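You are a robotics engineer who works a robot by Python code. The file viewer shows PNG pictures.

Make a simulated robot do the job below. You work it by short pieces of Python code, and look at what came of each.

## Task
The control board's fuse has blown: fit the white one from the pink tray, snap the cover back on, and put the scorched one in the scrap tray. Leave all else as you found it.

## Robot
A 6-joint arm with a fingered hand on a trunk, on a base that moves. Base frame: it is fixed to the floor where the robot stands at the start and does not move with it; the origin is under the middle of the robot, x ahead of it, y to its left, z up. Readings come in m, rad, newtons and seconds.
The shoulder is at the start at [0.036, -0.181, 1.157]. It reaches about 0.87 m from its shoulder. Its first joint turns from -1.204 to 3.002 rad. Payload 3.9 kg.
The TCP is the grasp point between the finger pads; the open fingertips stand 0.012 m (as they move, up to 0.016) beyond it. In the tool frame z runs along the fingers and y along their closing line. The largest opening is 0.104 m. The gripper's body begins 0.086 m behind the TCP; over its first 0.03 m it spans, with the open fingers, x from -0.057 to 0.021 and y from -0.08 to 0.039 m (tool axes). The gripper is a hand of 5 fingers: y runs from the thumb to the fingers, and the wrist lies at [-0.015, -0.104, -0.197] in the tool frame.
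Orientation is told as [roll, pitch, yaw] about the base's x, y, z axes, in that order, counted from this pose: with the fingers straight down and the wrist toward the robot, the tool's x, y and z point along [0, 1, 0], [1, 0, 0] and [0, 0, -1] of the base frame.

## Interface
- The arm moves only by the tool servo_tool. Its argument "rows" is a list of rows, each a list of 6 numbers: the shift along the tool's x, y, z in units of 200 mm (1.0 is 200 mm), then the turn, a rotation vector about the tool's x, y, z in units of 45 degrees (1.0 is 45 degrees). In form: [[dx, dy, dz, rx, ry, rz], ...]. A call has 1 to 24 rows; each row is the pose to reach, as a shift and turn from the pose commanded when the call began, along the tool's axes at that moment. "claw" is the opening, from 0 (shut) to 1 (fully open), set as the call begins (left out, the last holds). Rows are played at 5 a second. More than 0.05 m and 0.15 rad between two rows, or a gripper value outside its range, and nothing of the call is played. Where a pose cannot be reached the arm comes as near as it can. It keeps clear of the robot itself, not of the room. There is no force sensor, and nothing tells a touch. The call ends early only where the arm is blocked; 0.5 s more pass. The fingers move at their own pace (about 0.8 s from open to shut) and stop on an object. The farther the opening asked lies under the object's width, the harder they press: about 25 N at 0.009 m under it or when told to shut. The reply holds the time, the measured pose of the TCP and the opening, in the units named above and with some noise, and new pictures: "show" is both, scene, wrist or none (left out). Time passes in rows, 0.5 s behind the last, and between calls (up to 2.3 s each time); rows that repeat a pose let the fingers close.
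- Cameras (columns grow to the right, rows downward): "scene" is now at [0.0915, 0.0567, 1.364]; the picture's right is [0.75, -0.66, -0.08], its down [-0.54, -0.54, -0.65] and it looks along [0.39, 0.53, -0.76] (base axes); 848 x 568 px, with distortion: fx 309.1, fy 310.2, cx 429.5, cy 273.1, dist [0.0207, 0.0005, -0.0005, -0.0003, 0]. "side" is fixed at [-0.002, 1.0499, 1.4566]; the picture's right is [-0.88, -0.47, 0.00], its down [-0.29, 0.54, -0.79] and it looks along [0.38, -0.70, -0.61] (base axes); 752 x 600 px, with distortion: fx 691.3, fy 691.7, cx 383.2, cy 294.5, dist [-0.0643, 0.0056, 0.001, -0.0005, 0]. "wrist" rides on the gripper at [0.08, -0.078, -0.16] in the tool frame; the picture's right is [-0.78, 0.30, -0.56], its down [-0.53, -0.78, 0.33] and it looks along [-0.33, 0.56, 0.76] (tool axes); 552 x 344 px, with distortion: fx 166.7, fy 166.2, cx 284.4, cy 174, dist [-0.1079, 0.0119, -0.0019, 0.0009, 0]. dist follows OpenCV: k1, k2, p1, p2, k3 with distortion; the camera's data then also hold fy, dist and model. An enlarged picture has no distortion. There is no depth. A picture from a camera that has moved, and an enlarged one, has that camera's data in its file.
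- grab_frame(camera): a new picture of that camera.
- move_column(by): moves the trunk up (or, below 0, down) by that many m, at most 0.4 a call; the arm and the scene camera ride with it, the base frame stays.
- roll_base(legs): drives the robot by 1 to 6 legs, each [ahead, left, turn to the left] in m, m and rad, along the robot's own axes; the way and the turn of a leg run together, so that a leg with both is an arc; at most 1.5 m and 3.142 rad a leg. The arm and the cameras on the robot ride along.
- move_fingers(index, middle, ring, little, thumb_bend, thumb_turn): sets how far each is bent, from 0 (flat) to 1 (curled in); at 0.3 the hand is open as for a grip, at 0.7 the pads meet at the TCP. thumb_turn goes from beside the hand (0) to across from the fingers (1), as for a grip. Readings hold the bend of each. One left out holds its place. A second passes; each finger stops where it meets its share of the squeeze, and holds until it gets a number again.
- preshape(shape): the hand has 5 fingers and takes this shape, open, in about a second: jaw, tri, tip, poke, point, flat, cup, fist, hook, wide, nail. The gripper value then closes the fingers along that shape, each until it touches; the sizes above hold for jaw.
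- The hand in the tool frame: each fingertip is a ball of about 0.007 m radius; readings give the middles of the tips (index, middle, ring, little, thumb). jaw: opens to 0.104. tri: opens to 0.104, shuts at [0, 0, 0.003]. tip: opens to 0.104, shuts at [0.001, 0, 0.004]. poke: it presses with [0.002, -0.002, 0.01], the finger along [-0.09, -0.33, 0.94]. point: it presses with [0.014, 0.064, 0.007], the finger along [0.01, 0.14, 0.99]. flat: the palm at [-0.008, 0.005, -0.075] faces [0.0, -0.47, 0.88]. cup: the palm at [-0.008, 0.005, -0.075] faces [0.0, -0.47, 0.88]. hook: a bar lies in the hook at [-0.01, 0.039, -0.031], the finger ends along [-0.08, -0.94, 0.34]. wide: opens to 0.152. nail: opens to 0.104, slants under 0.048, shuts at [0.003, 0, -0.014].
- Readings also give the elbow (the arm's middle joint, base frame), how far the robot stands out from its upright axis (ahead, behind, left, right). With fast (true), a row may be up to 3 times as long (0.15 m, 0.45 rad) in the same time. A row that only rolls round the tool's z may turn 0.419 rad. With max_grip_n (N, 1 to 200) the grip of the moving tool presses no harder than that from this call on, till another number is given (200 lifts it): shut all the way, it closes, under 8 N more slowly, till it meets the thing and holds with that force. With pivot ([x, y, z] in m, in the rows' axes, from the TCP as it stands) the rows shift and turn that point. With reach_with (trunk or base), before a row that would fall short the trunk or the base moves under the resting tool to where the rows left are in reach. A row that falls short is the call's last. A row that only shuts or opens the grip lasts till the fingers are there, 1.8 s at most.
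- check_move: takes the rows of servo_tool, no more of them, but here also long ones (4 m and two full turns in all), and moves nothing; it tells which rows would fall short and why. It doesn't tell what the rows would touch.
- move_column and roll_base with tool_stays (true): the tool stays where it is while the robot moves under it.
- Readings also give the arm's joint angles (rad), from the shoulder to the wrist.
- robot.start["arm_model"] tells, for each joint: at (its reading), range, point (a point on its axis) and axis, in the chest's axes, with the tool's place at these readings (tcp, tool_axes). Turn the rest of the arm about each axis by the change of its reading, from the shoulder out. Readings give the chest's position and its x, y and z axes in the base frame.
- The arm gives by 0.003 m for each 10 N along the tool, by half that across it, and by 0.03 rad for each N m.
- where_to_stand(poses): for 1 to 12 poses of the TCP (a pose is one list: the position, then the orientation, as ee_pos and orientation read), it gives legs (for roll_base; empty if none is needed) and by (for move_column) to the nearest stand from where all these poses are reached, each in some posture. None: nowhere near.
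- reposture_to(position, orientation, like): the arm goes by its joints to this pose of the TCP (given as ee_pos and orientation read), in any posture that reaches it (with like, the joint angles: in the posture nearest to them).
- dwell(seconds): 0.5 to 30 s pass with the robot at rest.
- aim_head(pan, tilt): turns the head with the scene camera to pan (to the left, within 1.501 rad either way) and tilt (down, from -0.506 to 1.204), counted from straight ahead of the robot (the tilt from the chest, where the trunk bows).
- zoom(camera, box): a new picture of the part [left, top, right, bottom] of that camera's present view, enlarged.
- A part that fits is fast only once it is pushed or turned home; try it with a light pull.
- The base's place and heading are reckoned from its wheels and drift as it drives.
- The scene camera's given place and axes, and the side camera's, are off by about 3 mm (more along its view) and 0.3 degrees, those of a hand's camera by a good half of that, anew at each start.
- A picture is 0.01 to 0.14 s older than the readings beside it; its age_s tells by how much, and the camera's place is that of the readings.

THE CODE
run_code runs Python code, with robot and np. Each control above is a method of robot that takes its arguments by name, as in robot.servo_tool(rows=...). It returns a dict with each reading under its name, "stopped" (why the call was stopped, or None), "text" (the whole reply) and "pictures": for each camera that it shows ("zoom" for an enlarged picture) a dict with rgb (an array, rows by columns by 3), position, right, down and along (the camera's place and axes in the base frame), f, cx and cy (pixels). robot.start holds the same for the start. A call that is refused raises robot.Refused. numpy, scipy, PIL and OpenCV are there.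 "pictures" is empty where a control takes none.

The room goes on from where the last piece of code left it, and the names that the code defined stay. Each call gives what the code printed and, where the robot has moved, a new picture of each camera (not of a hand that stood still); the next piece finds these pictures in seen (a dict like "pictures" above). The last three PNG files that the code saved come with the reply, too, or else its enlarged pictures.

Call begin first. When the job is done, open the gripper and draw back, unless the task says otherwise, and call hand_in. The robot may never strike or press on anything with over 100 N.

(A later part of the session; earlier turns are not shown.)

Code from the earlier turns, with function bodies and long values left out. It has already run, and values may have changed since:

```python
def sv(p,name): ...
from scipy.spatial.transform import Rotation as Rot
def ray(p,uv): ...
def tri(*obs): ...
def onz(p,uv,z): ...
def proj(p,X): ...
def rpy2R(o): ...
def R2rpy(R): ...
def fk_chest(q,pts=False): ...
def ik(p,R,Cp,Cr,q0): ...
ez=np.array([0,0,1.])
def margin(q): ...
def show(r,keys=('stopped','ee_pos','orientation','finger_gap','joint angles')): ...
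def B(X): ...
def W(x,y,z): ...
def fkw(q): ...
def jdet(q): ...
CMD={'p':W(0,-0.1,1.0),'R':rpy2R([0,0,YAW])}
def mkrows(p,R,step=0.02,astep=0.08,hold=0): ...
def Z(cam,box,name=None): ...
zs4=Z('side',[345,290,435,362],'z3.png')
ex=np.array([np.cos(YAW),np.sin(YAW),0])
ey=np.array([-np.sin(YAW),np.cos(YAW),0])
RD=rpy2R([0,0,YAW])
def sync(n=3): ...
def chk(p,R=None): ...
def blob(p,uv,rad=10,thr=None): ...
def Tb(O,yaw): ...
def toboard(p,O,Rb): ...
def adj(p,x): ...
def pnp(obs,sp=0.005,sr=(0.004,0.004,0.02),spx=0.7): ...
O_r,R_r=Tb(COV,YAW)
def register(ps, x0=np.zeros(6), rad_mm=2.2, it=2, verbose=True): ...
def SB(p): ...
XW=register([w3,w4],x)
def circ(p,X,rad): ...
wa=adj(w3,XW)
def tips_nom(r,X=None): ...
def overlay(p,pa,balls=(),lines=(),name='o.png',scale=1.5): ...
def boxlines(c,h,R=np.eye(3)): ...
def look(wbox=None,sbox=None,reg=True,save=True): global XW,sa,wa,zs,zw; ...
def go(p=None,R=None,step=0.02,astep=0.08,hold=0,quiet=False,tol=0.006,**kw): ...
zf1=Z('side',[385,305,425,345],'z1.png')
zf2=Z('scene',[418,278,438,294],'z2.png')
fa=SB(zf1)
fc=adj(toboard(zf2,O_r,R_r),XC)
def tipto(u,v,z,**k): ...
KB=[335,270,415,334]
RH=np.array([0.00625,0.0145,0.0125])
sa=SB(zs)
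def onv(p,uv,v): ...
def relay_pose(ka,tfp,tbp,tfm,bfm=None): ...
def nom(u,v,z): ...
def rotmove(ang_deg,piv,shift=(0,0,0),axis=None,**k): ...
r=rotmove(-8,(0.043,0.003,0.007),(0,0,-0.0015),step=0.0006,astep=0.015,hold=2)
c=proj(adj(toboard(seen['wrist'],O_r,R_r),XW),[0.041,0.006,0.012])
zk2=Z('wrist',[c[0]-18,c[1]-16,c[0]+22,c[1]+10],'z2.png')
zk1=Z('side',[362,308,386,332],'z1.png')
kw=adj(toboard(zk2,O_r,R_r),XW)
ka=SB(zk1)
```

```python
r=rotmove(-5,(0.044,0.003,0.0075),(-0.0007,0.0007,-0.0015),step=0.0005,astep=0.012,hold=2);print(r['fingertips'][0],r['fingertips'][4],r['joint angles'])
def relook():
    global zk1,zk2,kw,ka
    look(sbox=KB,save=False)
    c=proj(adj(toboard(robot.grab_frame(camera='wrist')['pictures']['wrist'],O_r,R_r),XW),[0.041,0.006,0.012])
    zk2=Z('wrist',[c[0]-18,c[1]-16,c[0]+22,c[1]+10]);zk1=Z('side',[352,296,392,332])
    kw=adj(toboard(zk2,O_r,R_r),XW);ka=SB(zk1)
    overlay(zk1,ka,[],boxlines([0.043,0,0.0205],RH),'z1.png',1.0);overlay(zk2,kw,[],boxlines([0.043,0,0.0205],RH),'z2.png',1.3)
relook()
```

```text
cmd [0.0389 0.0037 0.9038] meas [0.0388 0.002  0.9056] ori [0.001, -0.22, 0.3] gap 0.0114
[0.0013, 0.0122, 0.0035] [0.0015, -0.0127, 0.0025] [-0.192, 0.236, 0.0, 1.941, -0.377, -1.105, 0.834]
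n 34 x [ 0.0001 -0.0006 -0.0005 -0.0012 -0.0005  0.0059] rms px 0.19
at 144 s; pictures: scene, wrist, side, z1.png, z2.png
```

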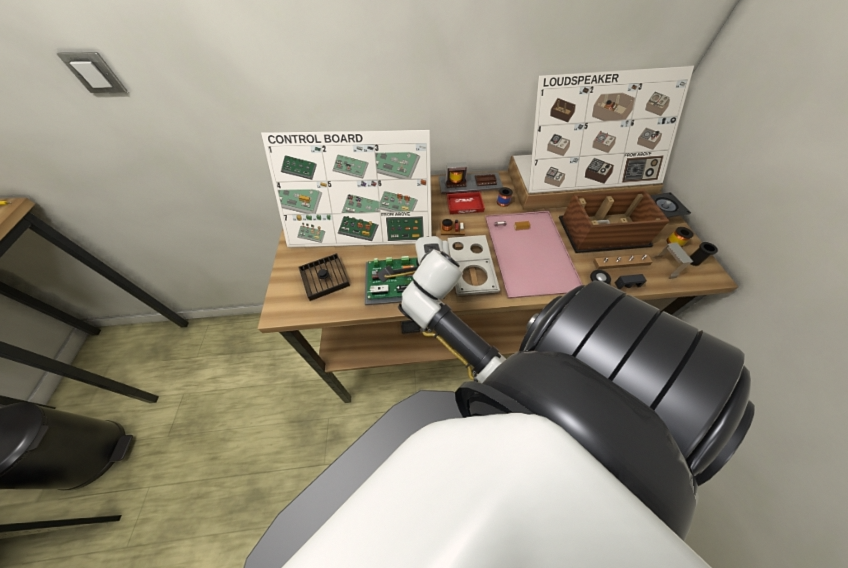

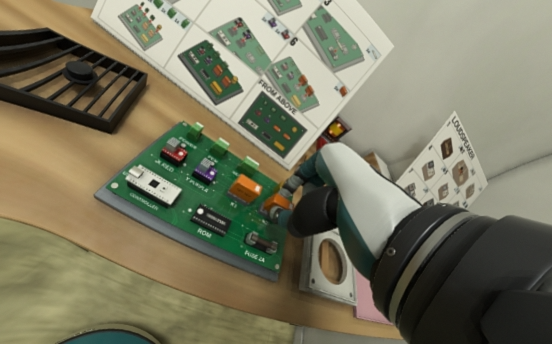

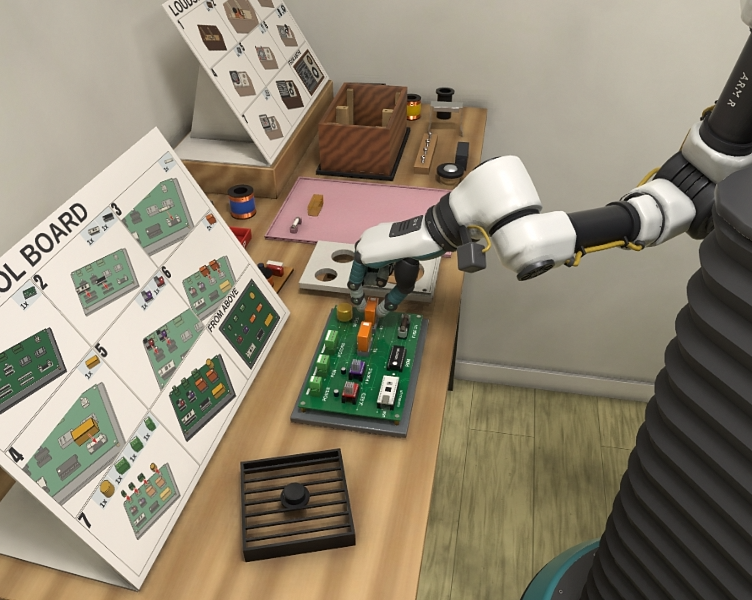

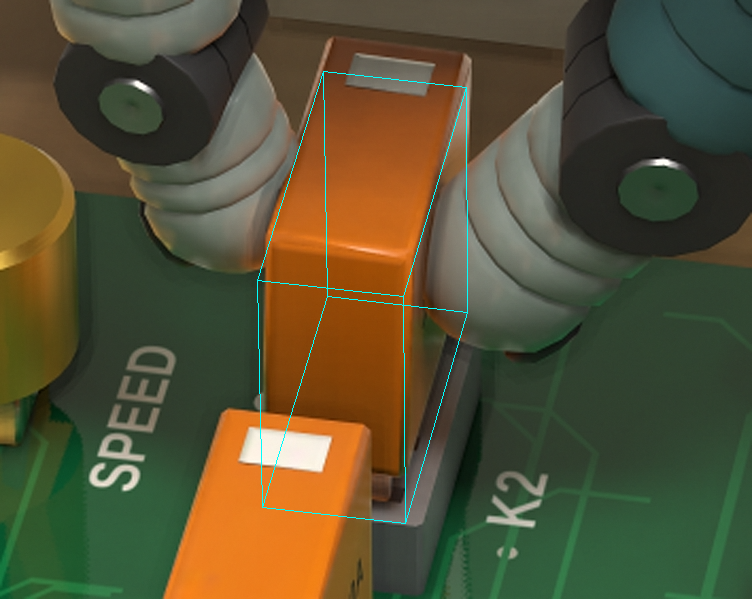

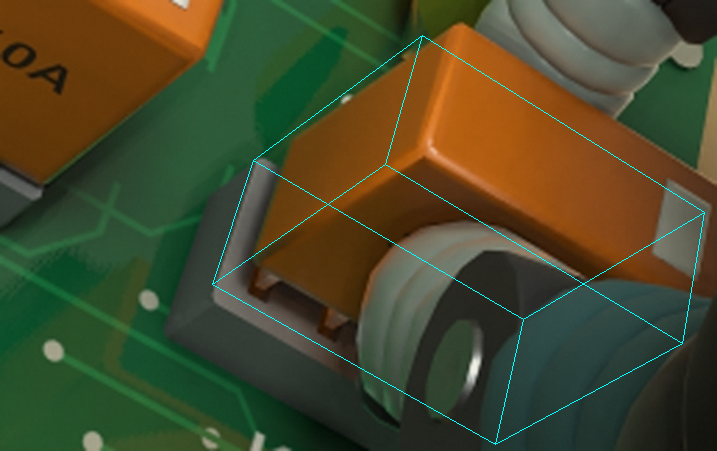

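```python
r=go(claw=0.0,max_grip_n=14,hold=3,tol=0.01)
r=go(CMD['p']-ez*0.004+ey*0.0005,step=0.0005,hold=2,tol=0.01);print(r['fingertips'][0],r['fingertips'][4])
relook()
```

```text
cmd [0.0389 0.0037 0.9038] meas [0.0385 0.0022 0.9057] ori [0.001, -0.22, 0.3] gap 0.0083
cmd [0.0389 0.0042 0.8998] meas [0.0383 0.0025 0.9041] ori [0.006, -0.225, 0.301] gap 0.0084
[0.0007, 0.0113, 0.0046] [-0.0004, -0.0101, 0.0027]
n 31 x [ 0.0003  0.     -0.     -0.001  -0.0001  0.0051] rms px 0.1
at 147 s; pictures: scene, wrist, side, z1.png, z2.png
```

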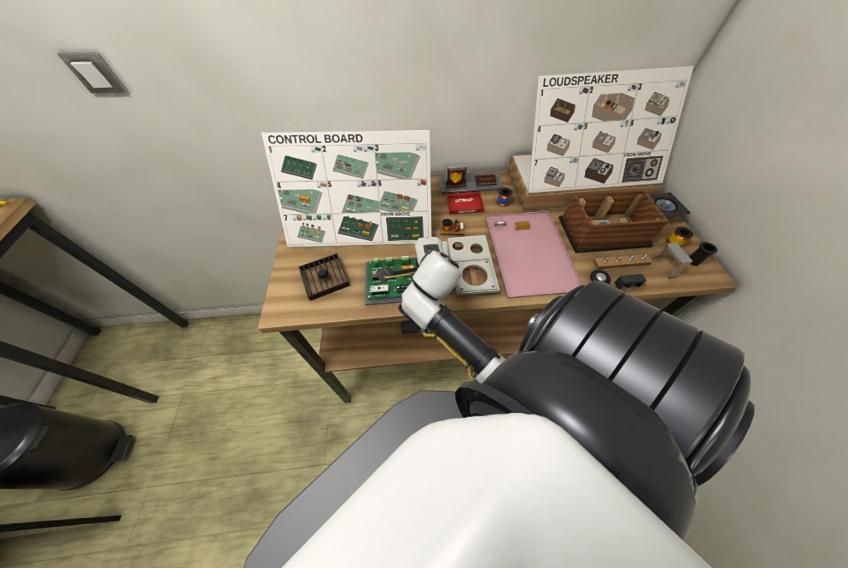

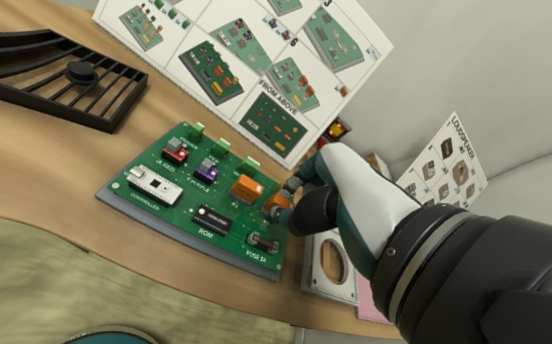

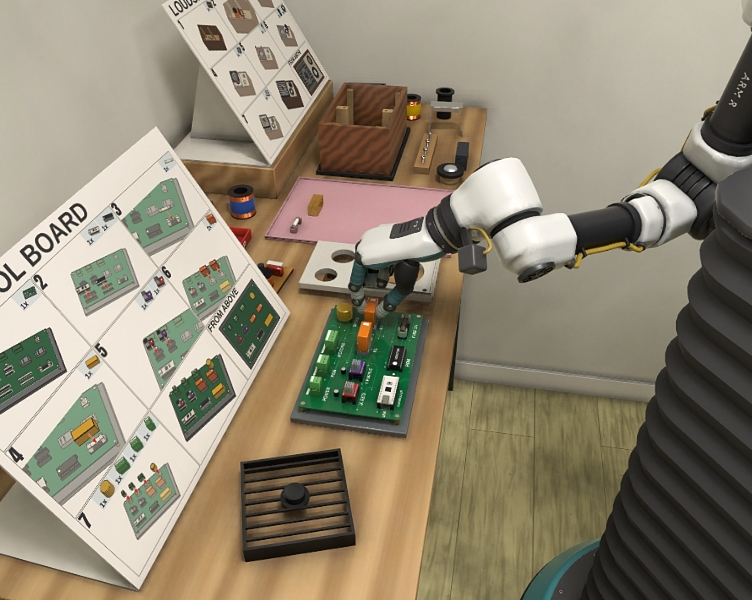

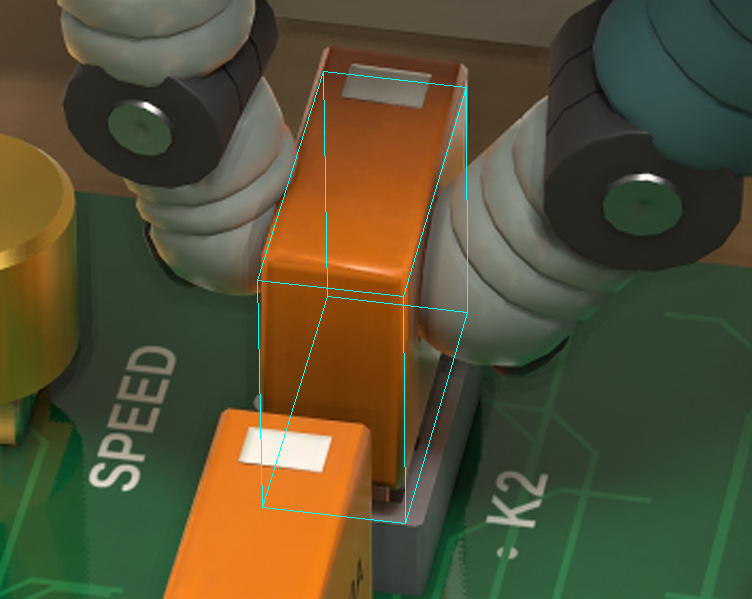

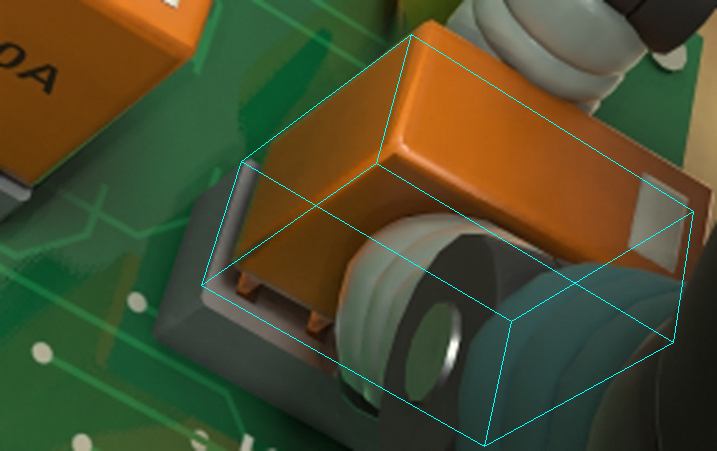

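```python
r=go(claw=0.0,max_grip_n=22,hold=3,tol=0.012)
r=go(CMD['p']-ez*0.0045-ex*0.0003,step=0.0005,hold=2,tol=0.012);print(r['fingertips'][0],r['fingertips'][4])
relook()
```

```text
cmd [0.0389 0.0042 0.8998] meas [0.0382 0.0025 0.9038] ori [0.006, -0.225, 0.301] gap 0.0074
cmd [0.0386 0.0042 0.8953] meas [0.0382 0.0023 0.9022] ori [0.007, -0.23, 0.302] gap 0.009
[0.0007, 0.0113, 0.0046] [0.0002, -0.0098, 0.0013]
n 33 x [ 0.0005 -0.0005 -0.0007 -0.0015 -0.      0.0066] rms px 0.11
at 150 s; pictures: scene, wrist, side, z1.png, z2.png
```

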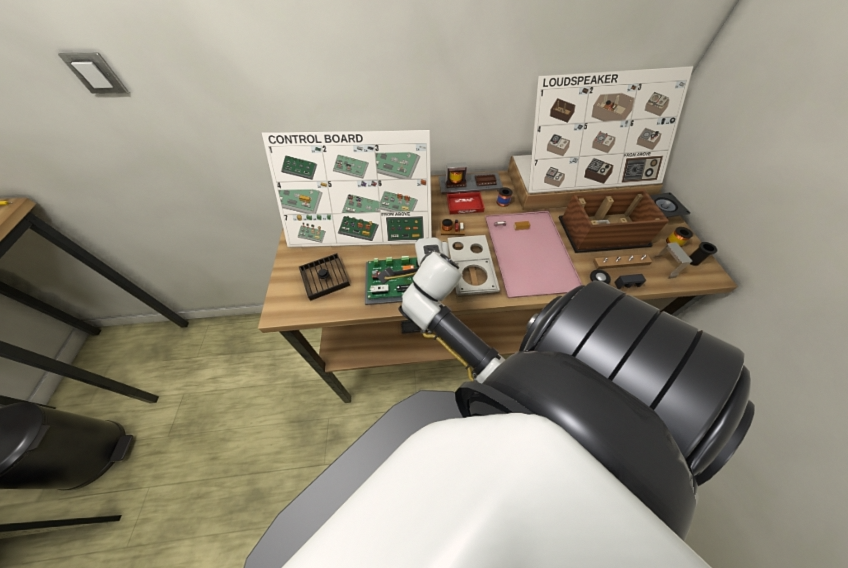

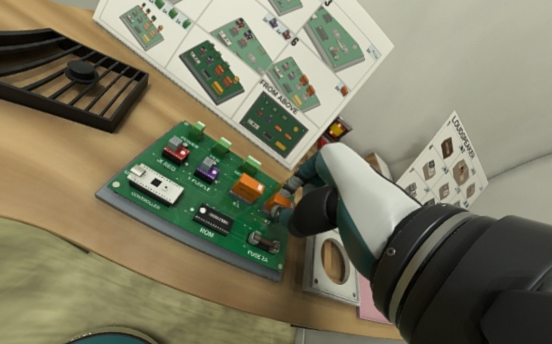

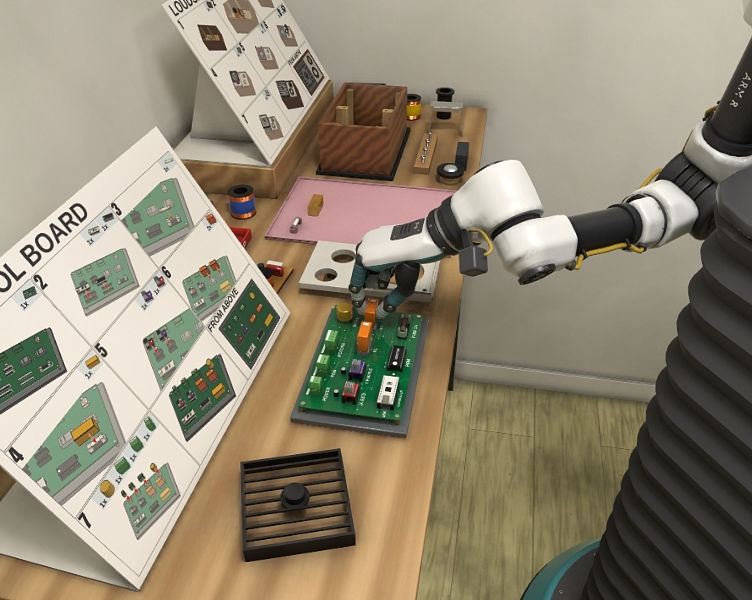

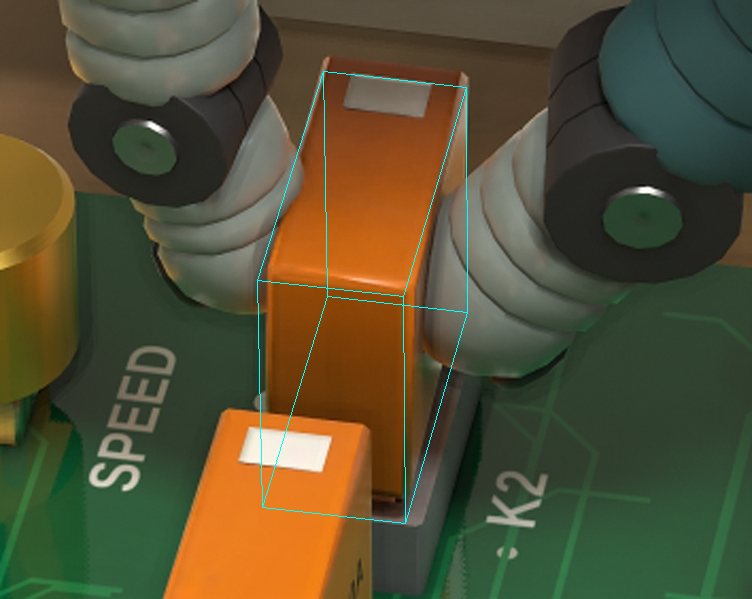

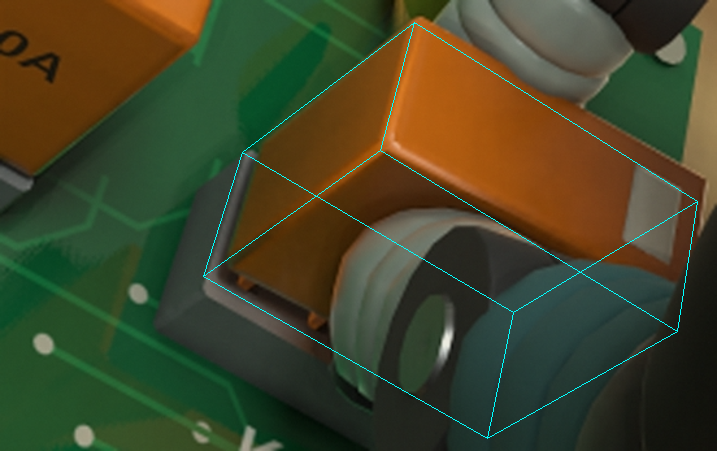

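```python
MARK=[onz(SB(zs4),uv,0.033) for uv in ((212,87),(256,92),(252,111),(208,107))]
def relook(box=[352,296,392,332]):
    global zk1,ka
    zk1=Z('side',box);ka=SB(zk1)
    overlay(zk1,ka,[],boxlines([0.043,0,0.0205],RH)+[MARK+MARK[:1]],'z1.png',1.0)
r=go(CMD['p']-ez*0.004,step=0.0005,hold=3,tol=0.016);print(r['fingertips'][0],r['fingertips'][4])
relook()
overlay(zs4,SB(zs4),[],boxlines([0.043,0,0.0205],RH)+[MARK+MARK[:1]],'z0.png',1.3)
```

```text
cmd [0.0386 0.0042 0.8913] meas [0.0373 0.0032 0.9   ] ori [0.007, -0.23, 0.301] gap 0.0091
[0.0007, 0.0113, 0.0046] [-0.0002, -0.0088, 0.0023]
at 152 s; pictures: scene, wrist, side, z1.png, z0.png
```

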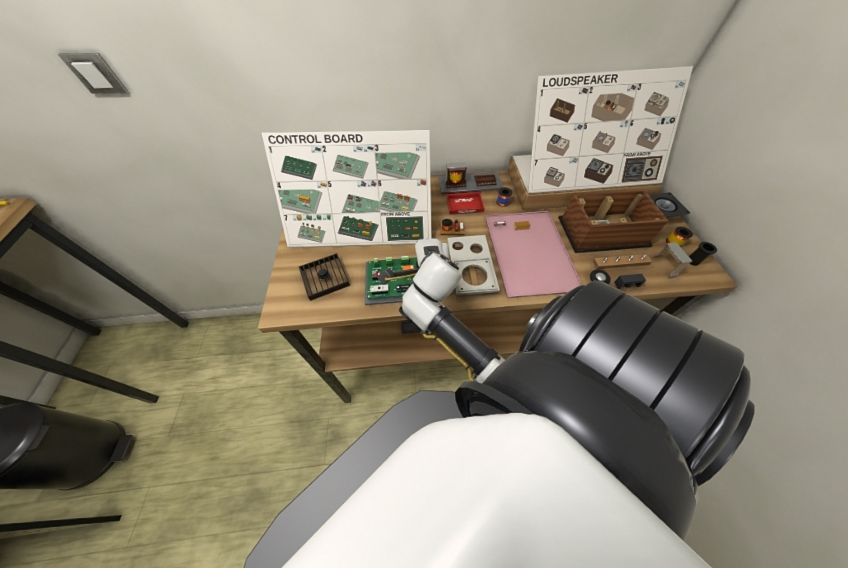

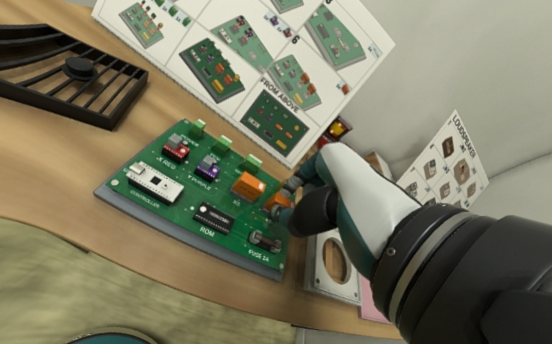

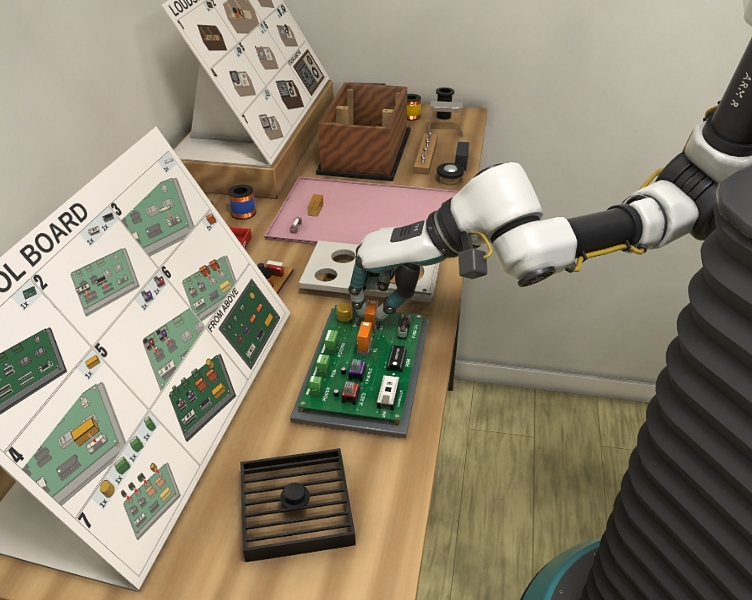

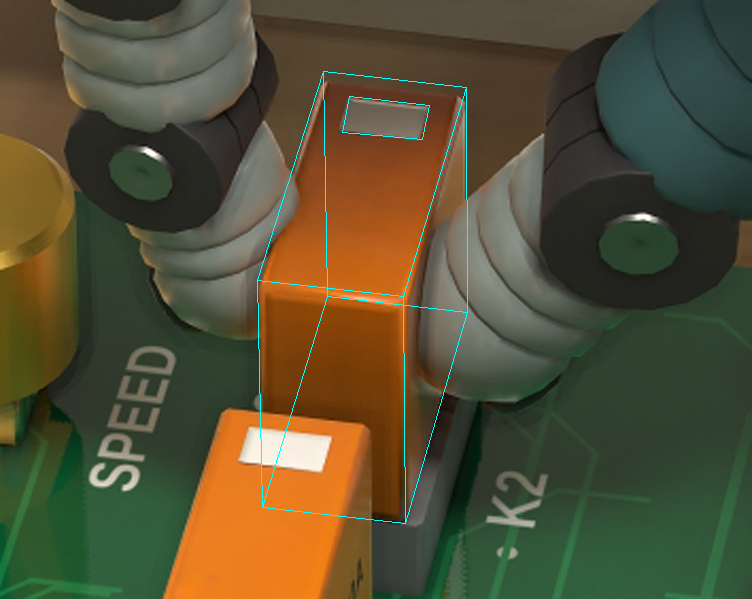

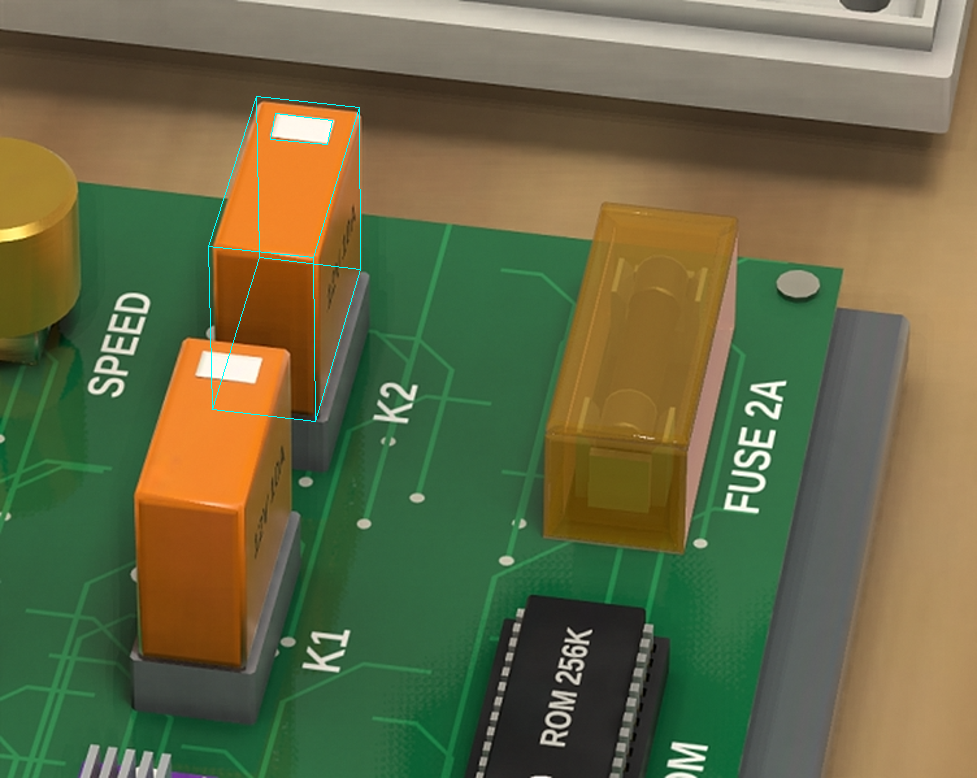

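```python
r=go(CMD['p']+ez*0.008,step=0.001,hold=2,tol=0.012)
r=go(claw=0.19,hold=5);print(r['fingertips'][0],r['fingertips'][4])
relook();import shutil;shutil.copy('z1.png','z0.png')
r=go(CMD['p']+ez*0.03,step=0.003,hold=1)
relook()
```

```text
cmd [0.0386 0.0042 0.8993] meas [0.038  0.0026 0.9006] ori [0.003, -0.22, 0.297] gap 0.0088
cmd [0.0386 0.0042 0.8993] meas [0.0384 0.0028 0.9002] ori [0.003, -0.22, 0.297] gap 0.0187
[0.0, 0.0166, 0.0039] [-0.0004, -0.0177, 0.003]
cmd [0.0386 0.0042 0.9293] meas [0.0386 0.0031 0.93  ] ori [0.003, -0.22, 0.297] gap 0.0187
at 159 s; pictures: scene, wrist, side, z0.png, z1.png
```

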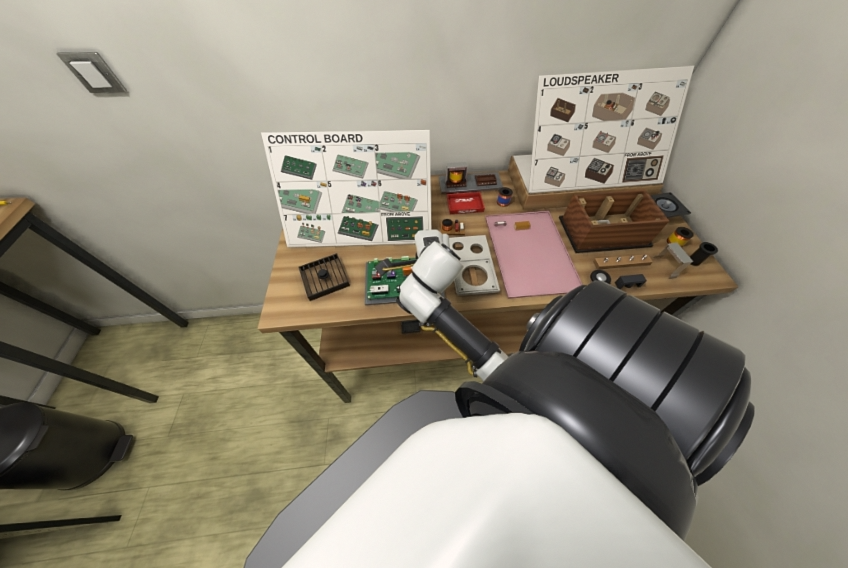

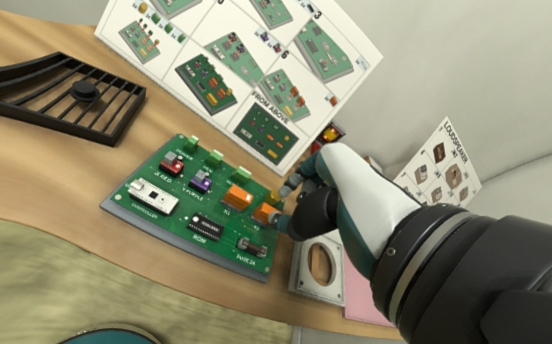

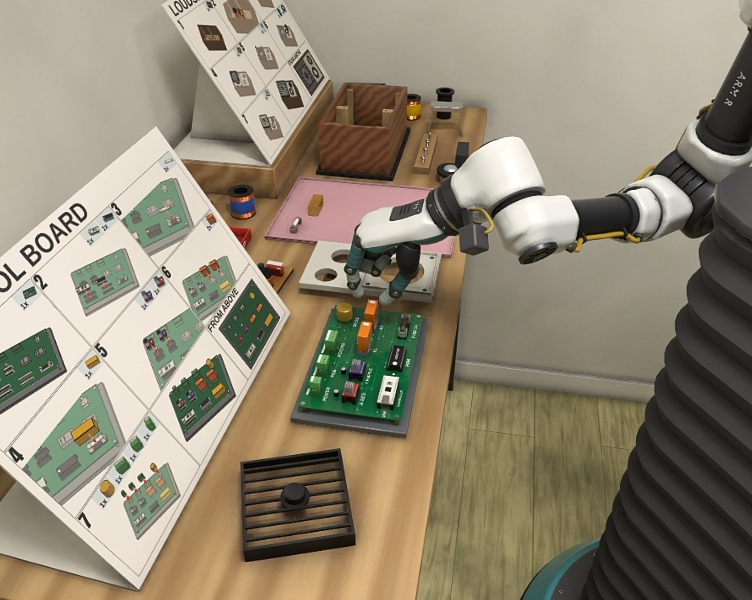

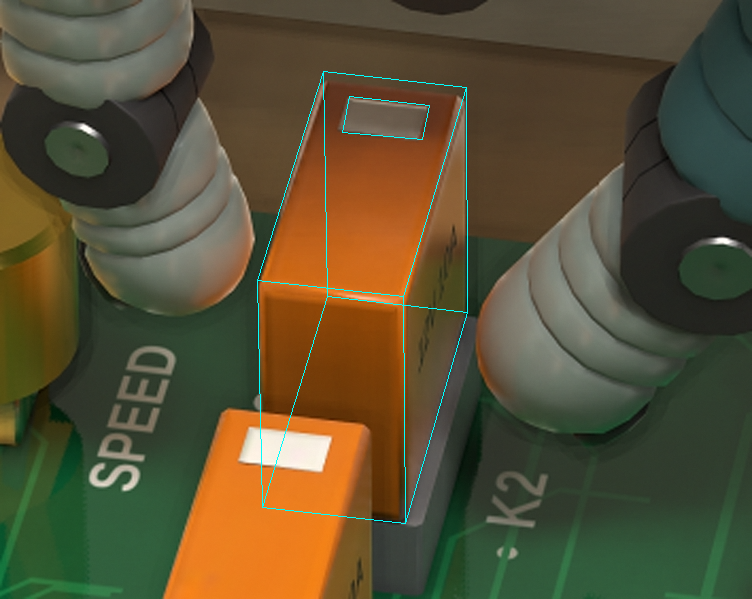

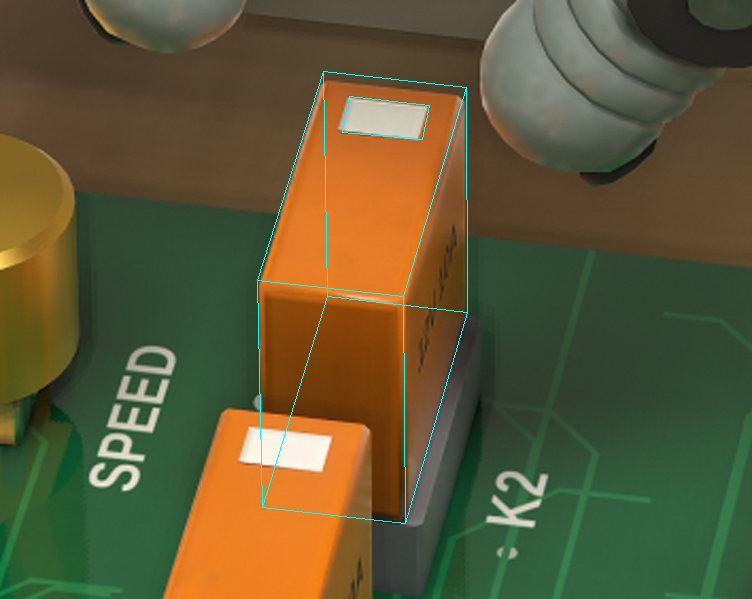

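```python
RF=Rot.from_rotvec(ey*np.radians(-4)).as_matrix()@RD
r=go(W(-0.003,0.001,0.932),RF,step=0.008,astep=0.04,claw=0.125,hold=1)
r=go(W(-0.003,0.001,0.905),step=0.005,hold=3);print(r['fingertips'],r['joint angles'])
FB=[362,270,442,340]
look(wbox=[235,160,315,240],sbox=FB)
```

```text
cmd [-0.003  0.001  0.932] meas [-0.003  -0.0002  0.9329] ori [-0.002, -0.065, 0.298] gap 0.0132
cmd [-0.003  0.001  0.905] meas [-0.0033 -0.0008  0.9063] ori [-0.002, -0.065, 0.298] gap 0.0132
[[0.0016, 0.0124, 0.0041], [-0.0093, -0.0039, -0.0468], [-0.0252, -0.0068, -0.0543], [-0.0355, -0.0088, -0.0617], [0.0005, -0.0156, 0.0037]] [-0.216, 0.22, 0.0, 2.059, -0.262, -1.306, 0.759]
n 25 x [-0.0006 -0.0005 -0.001   0.0002  0.0004  0.0048] rms px 0.21
at 162 s; pictures: scene, wrist, side, w.png, s.png
```

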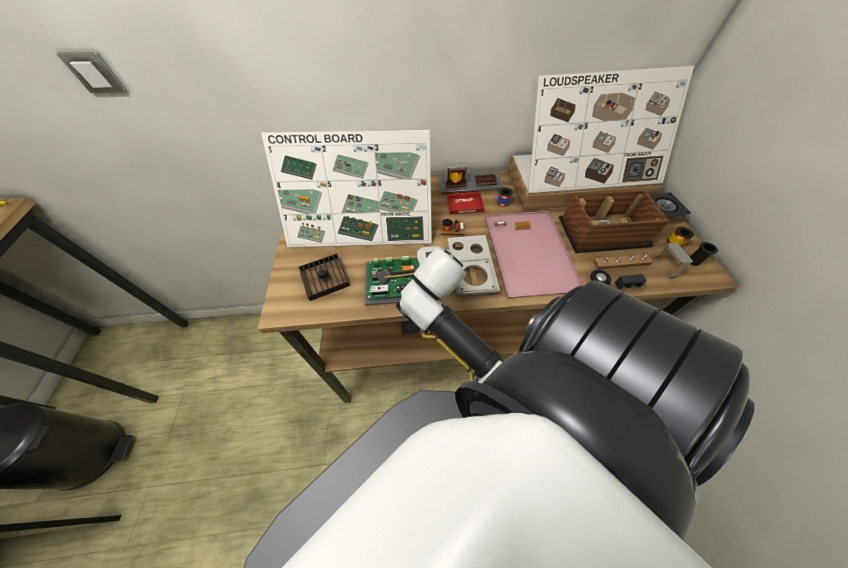

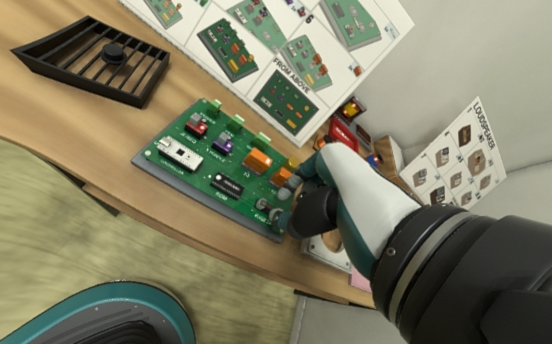

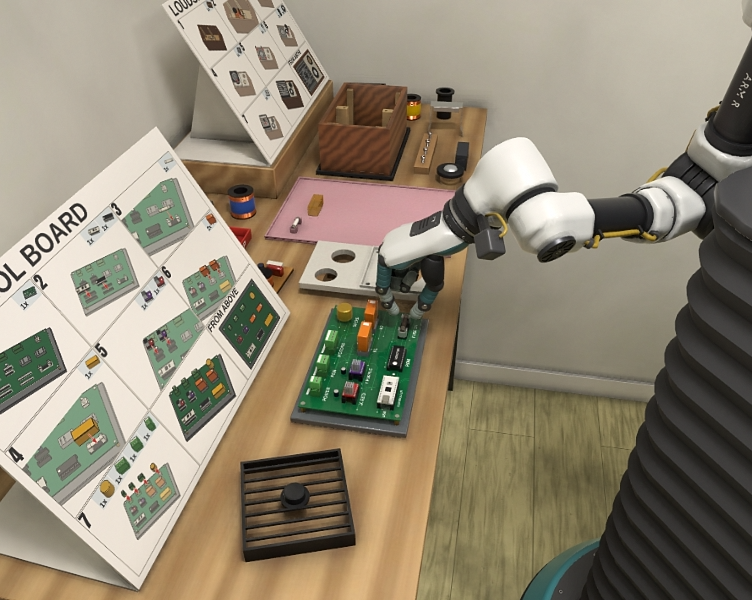

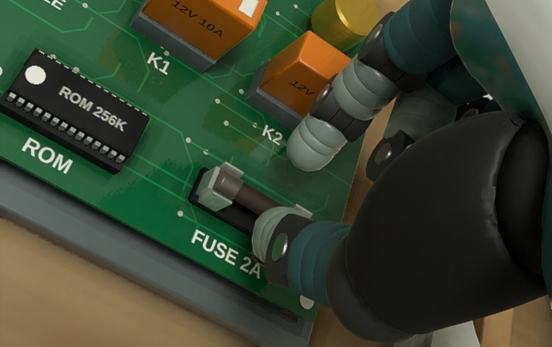

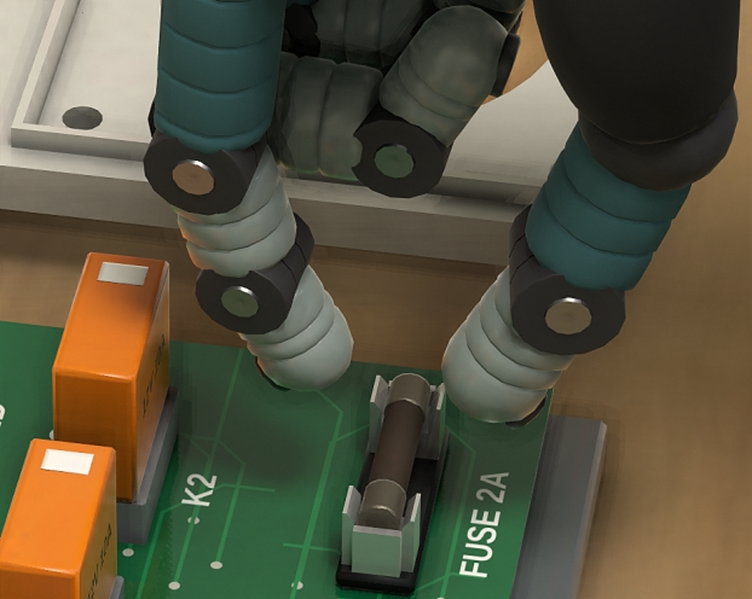

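```python
Ti,e=tri((wa,(311,146)),(sa,(308,345)));print('index',Ti,e)
Tt,e=tri((wa,(279,235)),(sa,(495,371)));print('thumb',Tt,e)
for n,uw,us in (('DIP pin',(324,93),(239,301)),('PIP pin',(374,33),(193,176)),('thumb pin',(281,246),(567,315)),('mid DIP pin',(384,154),(393,160))): print(n,*tri((wa,uw),(sa,us)))
def fuselines(c,R=np.eye(3),L=0.016,rad=0.0032):
    t=np.linspace(0,2*np.pi,25);out=[]
    for v in (-L,-L+0.0062,L-0.0062,L): out.append([np.array(c)+R@np.array([rad*np.cos(a),v,rad*np.sin(a)]) for a in t])
    return out
overlay(zf1,fa,[],fuselines([0,0,0.0113]),'o1.png',1.0)
overlay(zf2,fc,[],fuselines([0,0,0.0113]),'o2.png',1.3)
```

```text
index [0.0133 0.0008 0.0315] [0.0003 0.0003]
thumb [-0.015   0.0009  0.0303] [0. 0.]
DIP pin [0.0223 0.0085 0.0444] [0.0001 0.0001]
PIP pin [0.0283 0.0126 0.0696] [0. 0.]
thumb pin [-0.026   0.0087  0.0487] [0.0002 0.0002]
mid DIP pin [ 0.0014 -0.0027  0.0646] [0. 0.]
at 162 s; pictures: o1.png, o2.png
```

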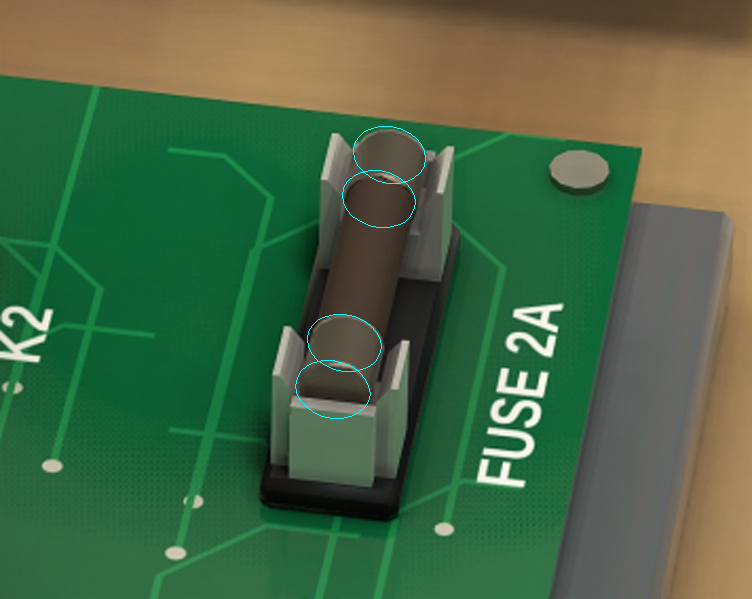

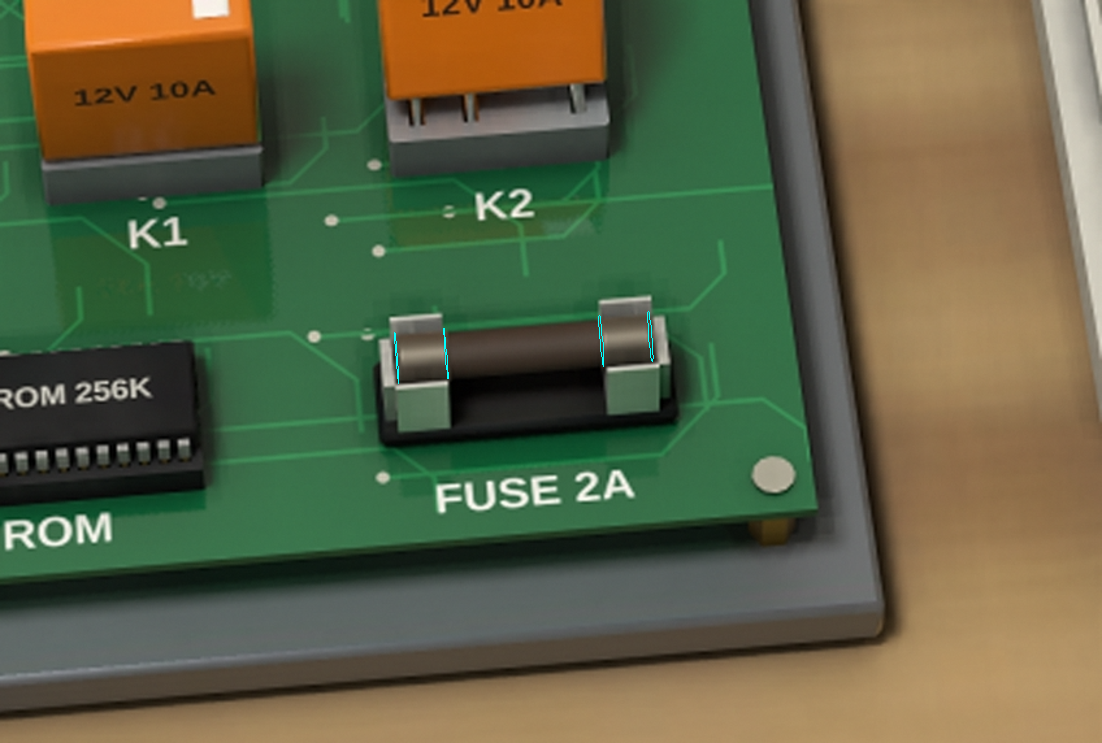

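```python
r=go(W(-0.0028,0.0006,0.885),step=0.002,hold=3);print(r['fingertips'])
FB=[362,285,442,350]
look(wbox=[235,160,315,240],sbox=FB)
```

```text
cmd [-0.0028  0.0006  0.885 ] meas [-0.0043 -0.0012  0.8856] ori [-0.002, -0.065, 0.298] gap 0.0132
[[0.0016, 0.0124, 0.0041], [-0.0093, -0.0039, -0.0468], [-0.0252, -0.0068, -0.0543], [-0.0355, -0.0088, -0.0617], [0.0005, -0.0156, 0.0037]]
n 23 x [ 0.0002  0.0005  0.0003 -0.0003 -0.0002  0.0058] rms px 0.12
at 165 s; pictures: scene, wrist, side, w.png, s.png
```

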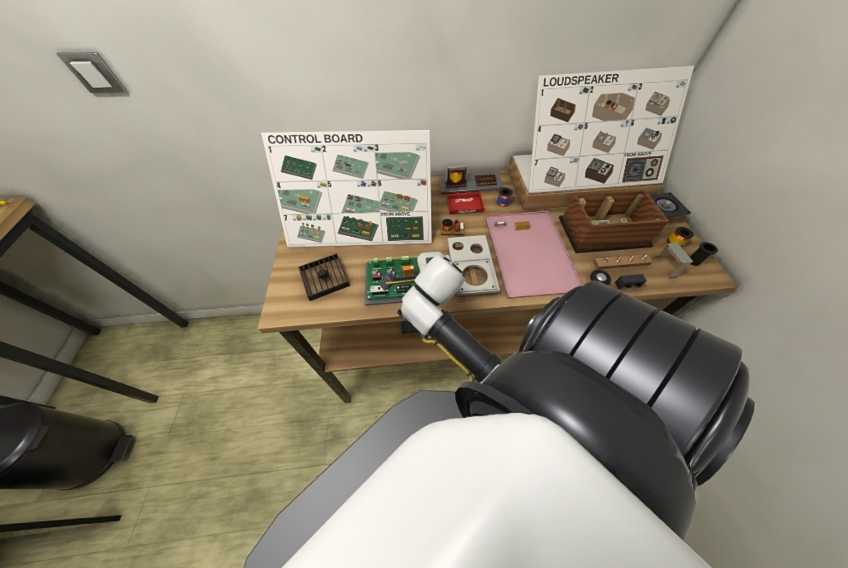

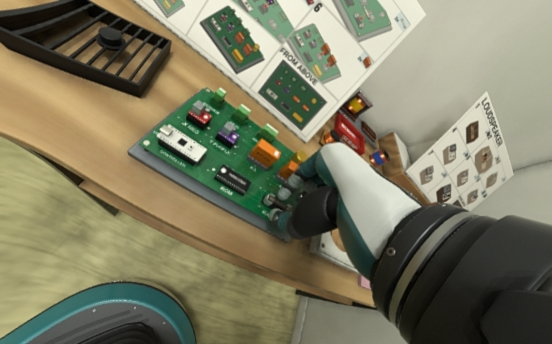

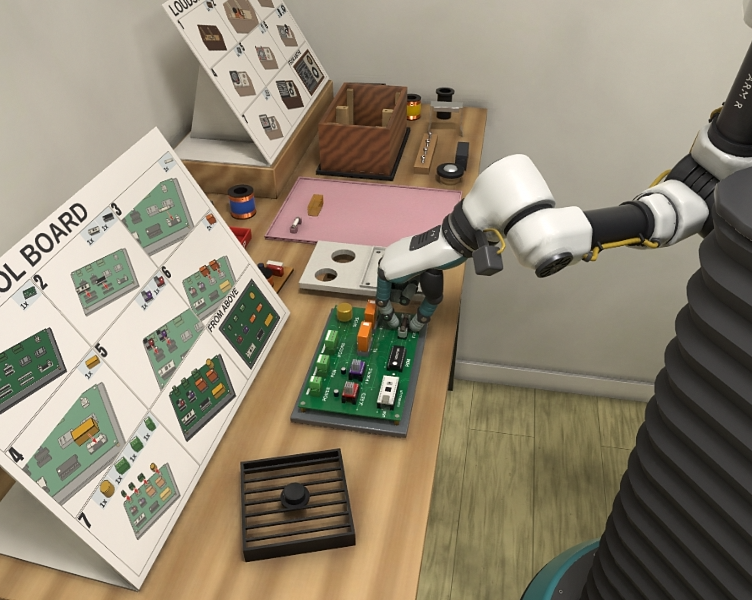

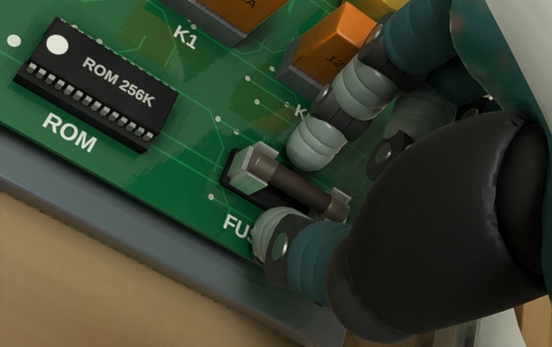

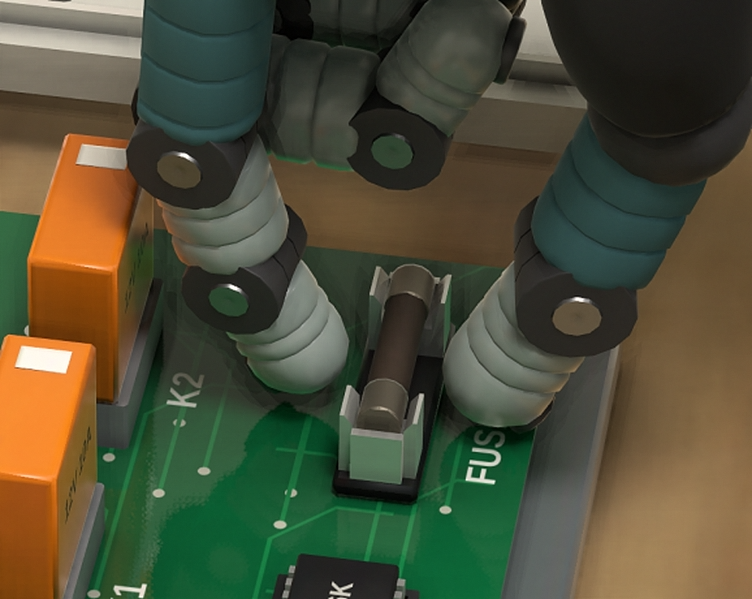

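```python
Ti,e=tri((wa,(311,146)),(sa,(301,346)));print('index',Ti,e)
Tt,e=tri((wa,(279,235)),(sa,(498,374)));print('thumb',Tt,e)
r=go(claw=0.0,max_grip_n=6,hold=6);print(r['fingertips'][0],r['fingertips'][4])
r=go(claw=0.0,max_grip_n=15,hold=3);print(r['fingertips'][0],r['fingertips'][4])
look(wbox=[235,160,315,240],sbox=FB)
```

```text
index [0.0135 0.0004 0.0109] [0.0004 0.0004]
thumb [-0.0146  0.0002  0.0094] [0.0001 0.0001]
cmd [-0.0028  0.0006  0.885 ] meas [-0.0039 -0.0008  0.885 ] ori [-0.002, -0.065, 0.298] gap 0.0035
[0.001, 0.0083, 0.0037] [-0.0001, -0.0094, 0.0034]
cmd [-0.0028  0.0006  0.885 ] meas [-0.0041 -0.001   0.8848] ori [-0.001, -0.063, 0.299] gap 0.0024
[0.0007, 0.0072, 0.0037] [-0.0003, -0.0077, 0.0038]
n 24 x [ 0.0005  0.0004 -0.0011 -0.0012 -0.0004  0.0049] rms px 0.12
at 169 s; pictures: scene, wrist, side, w.png, s.png
```

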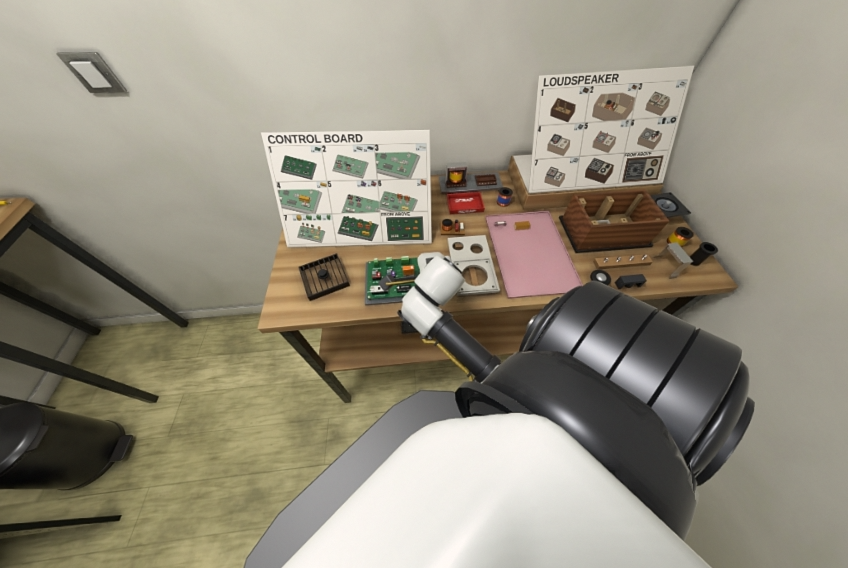

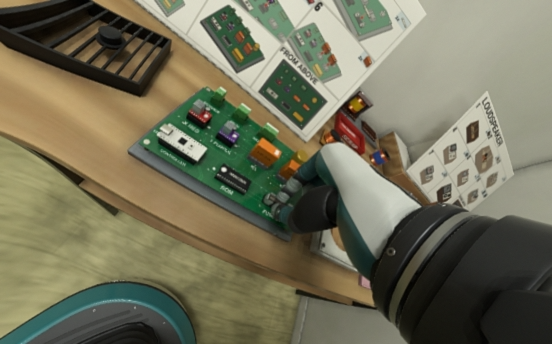

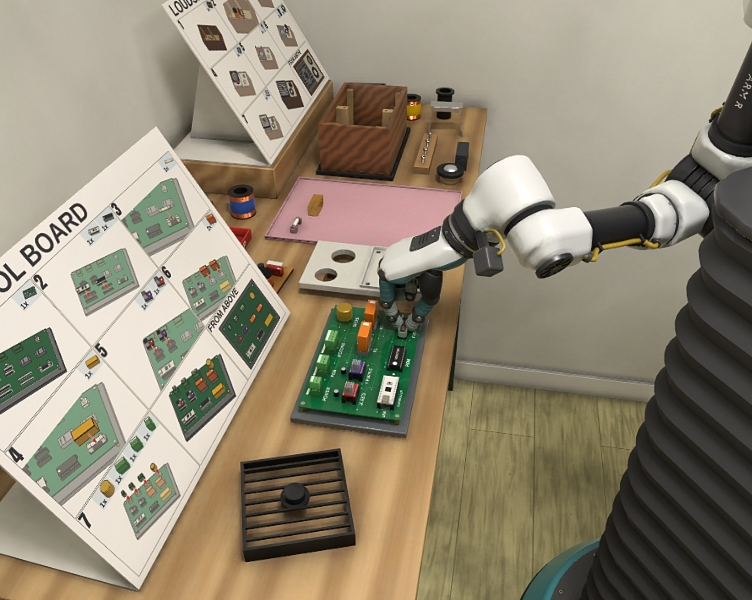

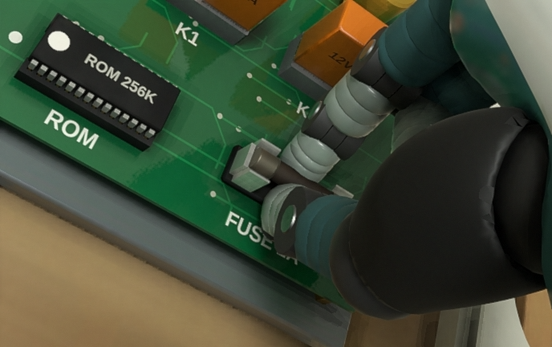

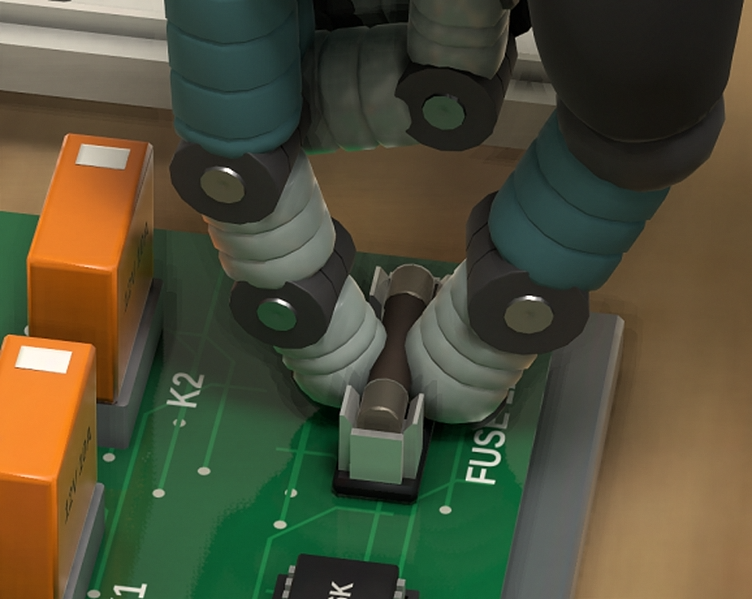

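```python
GF=dict(p=CMD['p'].copy(),R=CMD['R'].copy(),r=r)
r=go(CMD['p']+ez*0.010,step=0.0007,hold=2,tol=0.012);print(r['fingertips'][0],r['fingertips'][4])
look(wbox=[235,160,315,240],sbox=FB)
```

```text
cmd [-0.0028  0.0006  0.895 ] meas [-0.0026 -0.0004  0.8953] ori [0.001, -0.065, 0.3] gap 0.0023
[0.0007, 0.0072, 0.0037] [-0.0003, -0.0077, 0.0038]
n 24 x [-0.      0.0021 -0.0004  0.0008 -0.0003  0.0061] rms px 0.14
at 173 s; pictures: scene, wrist, side, w.png, s.png
```

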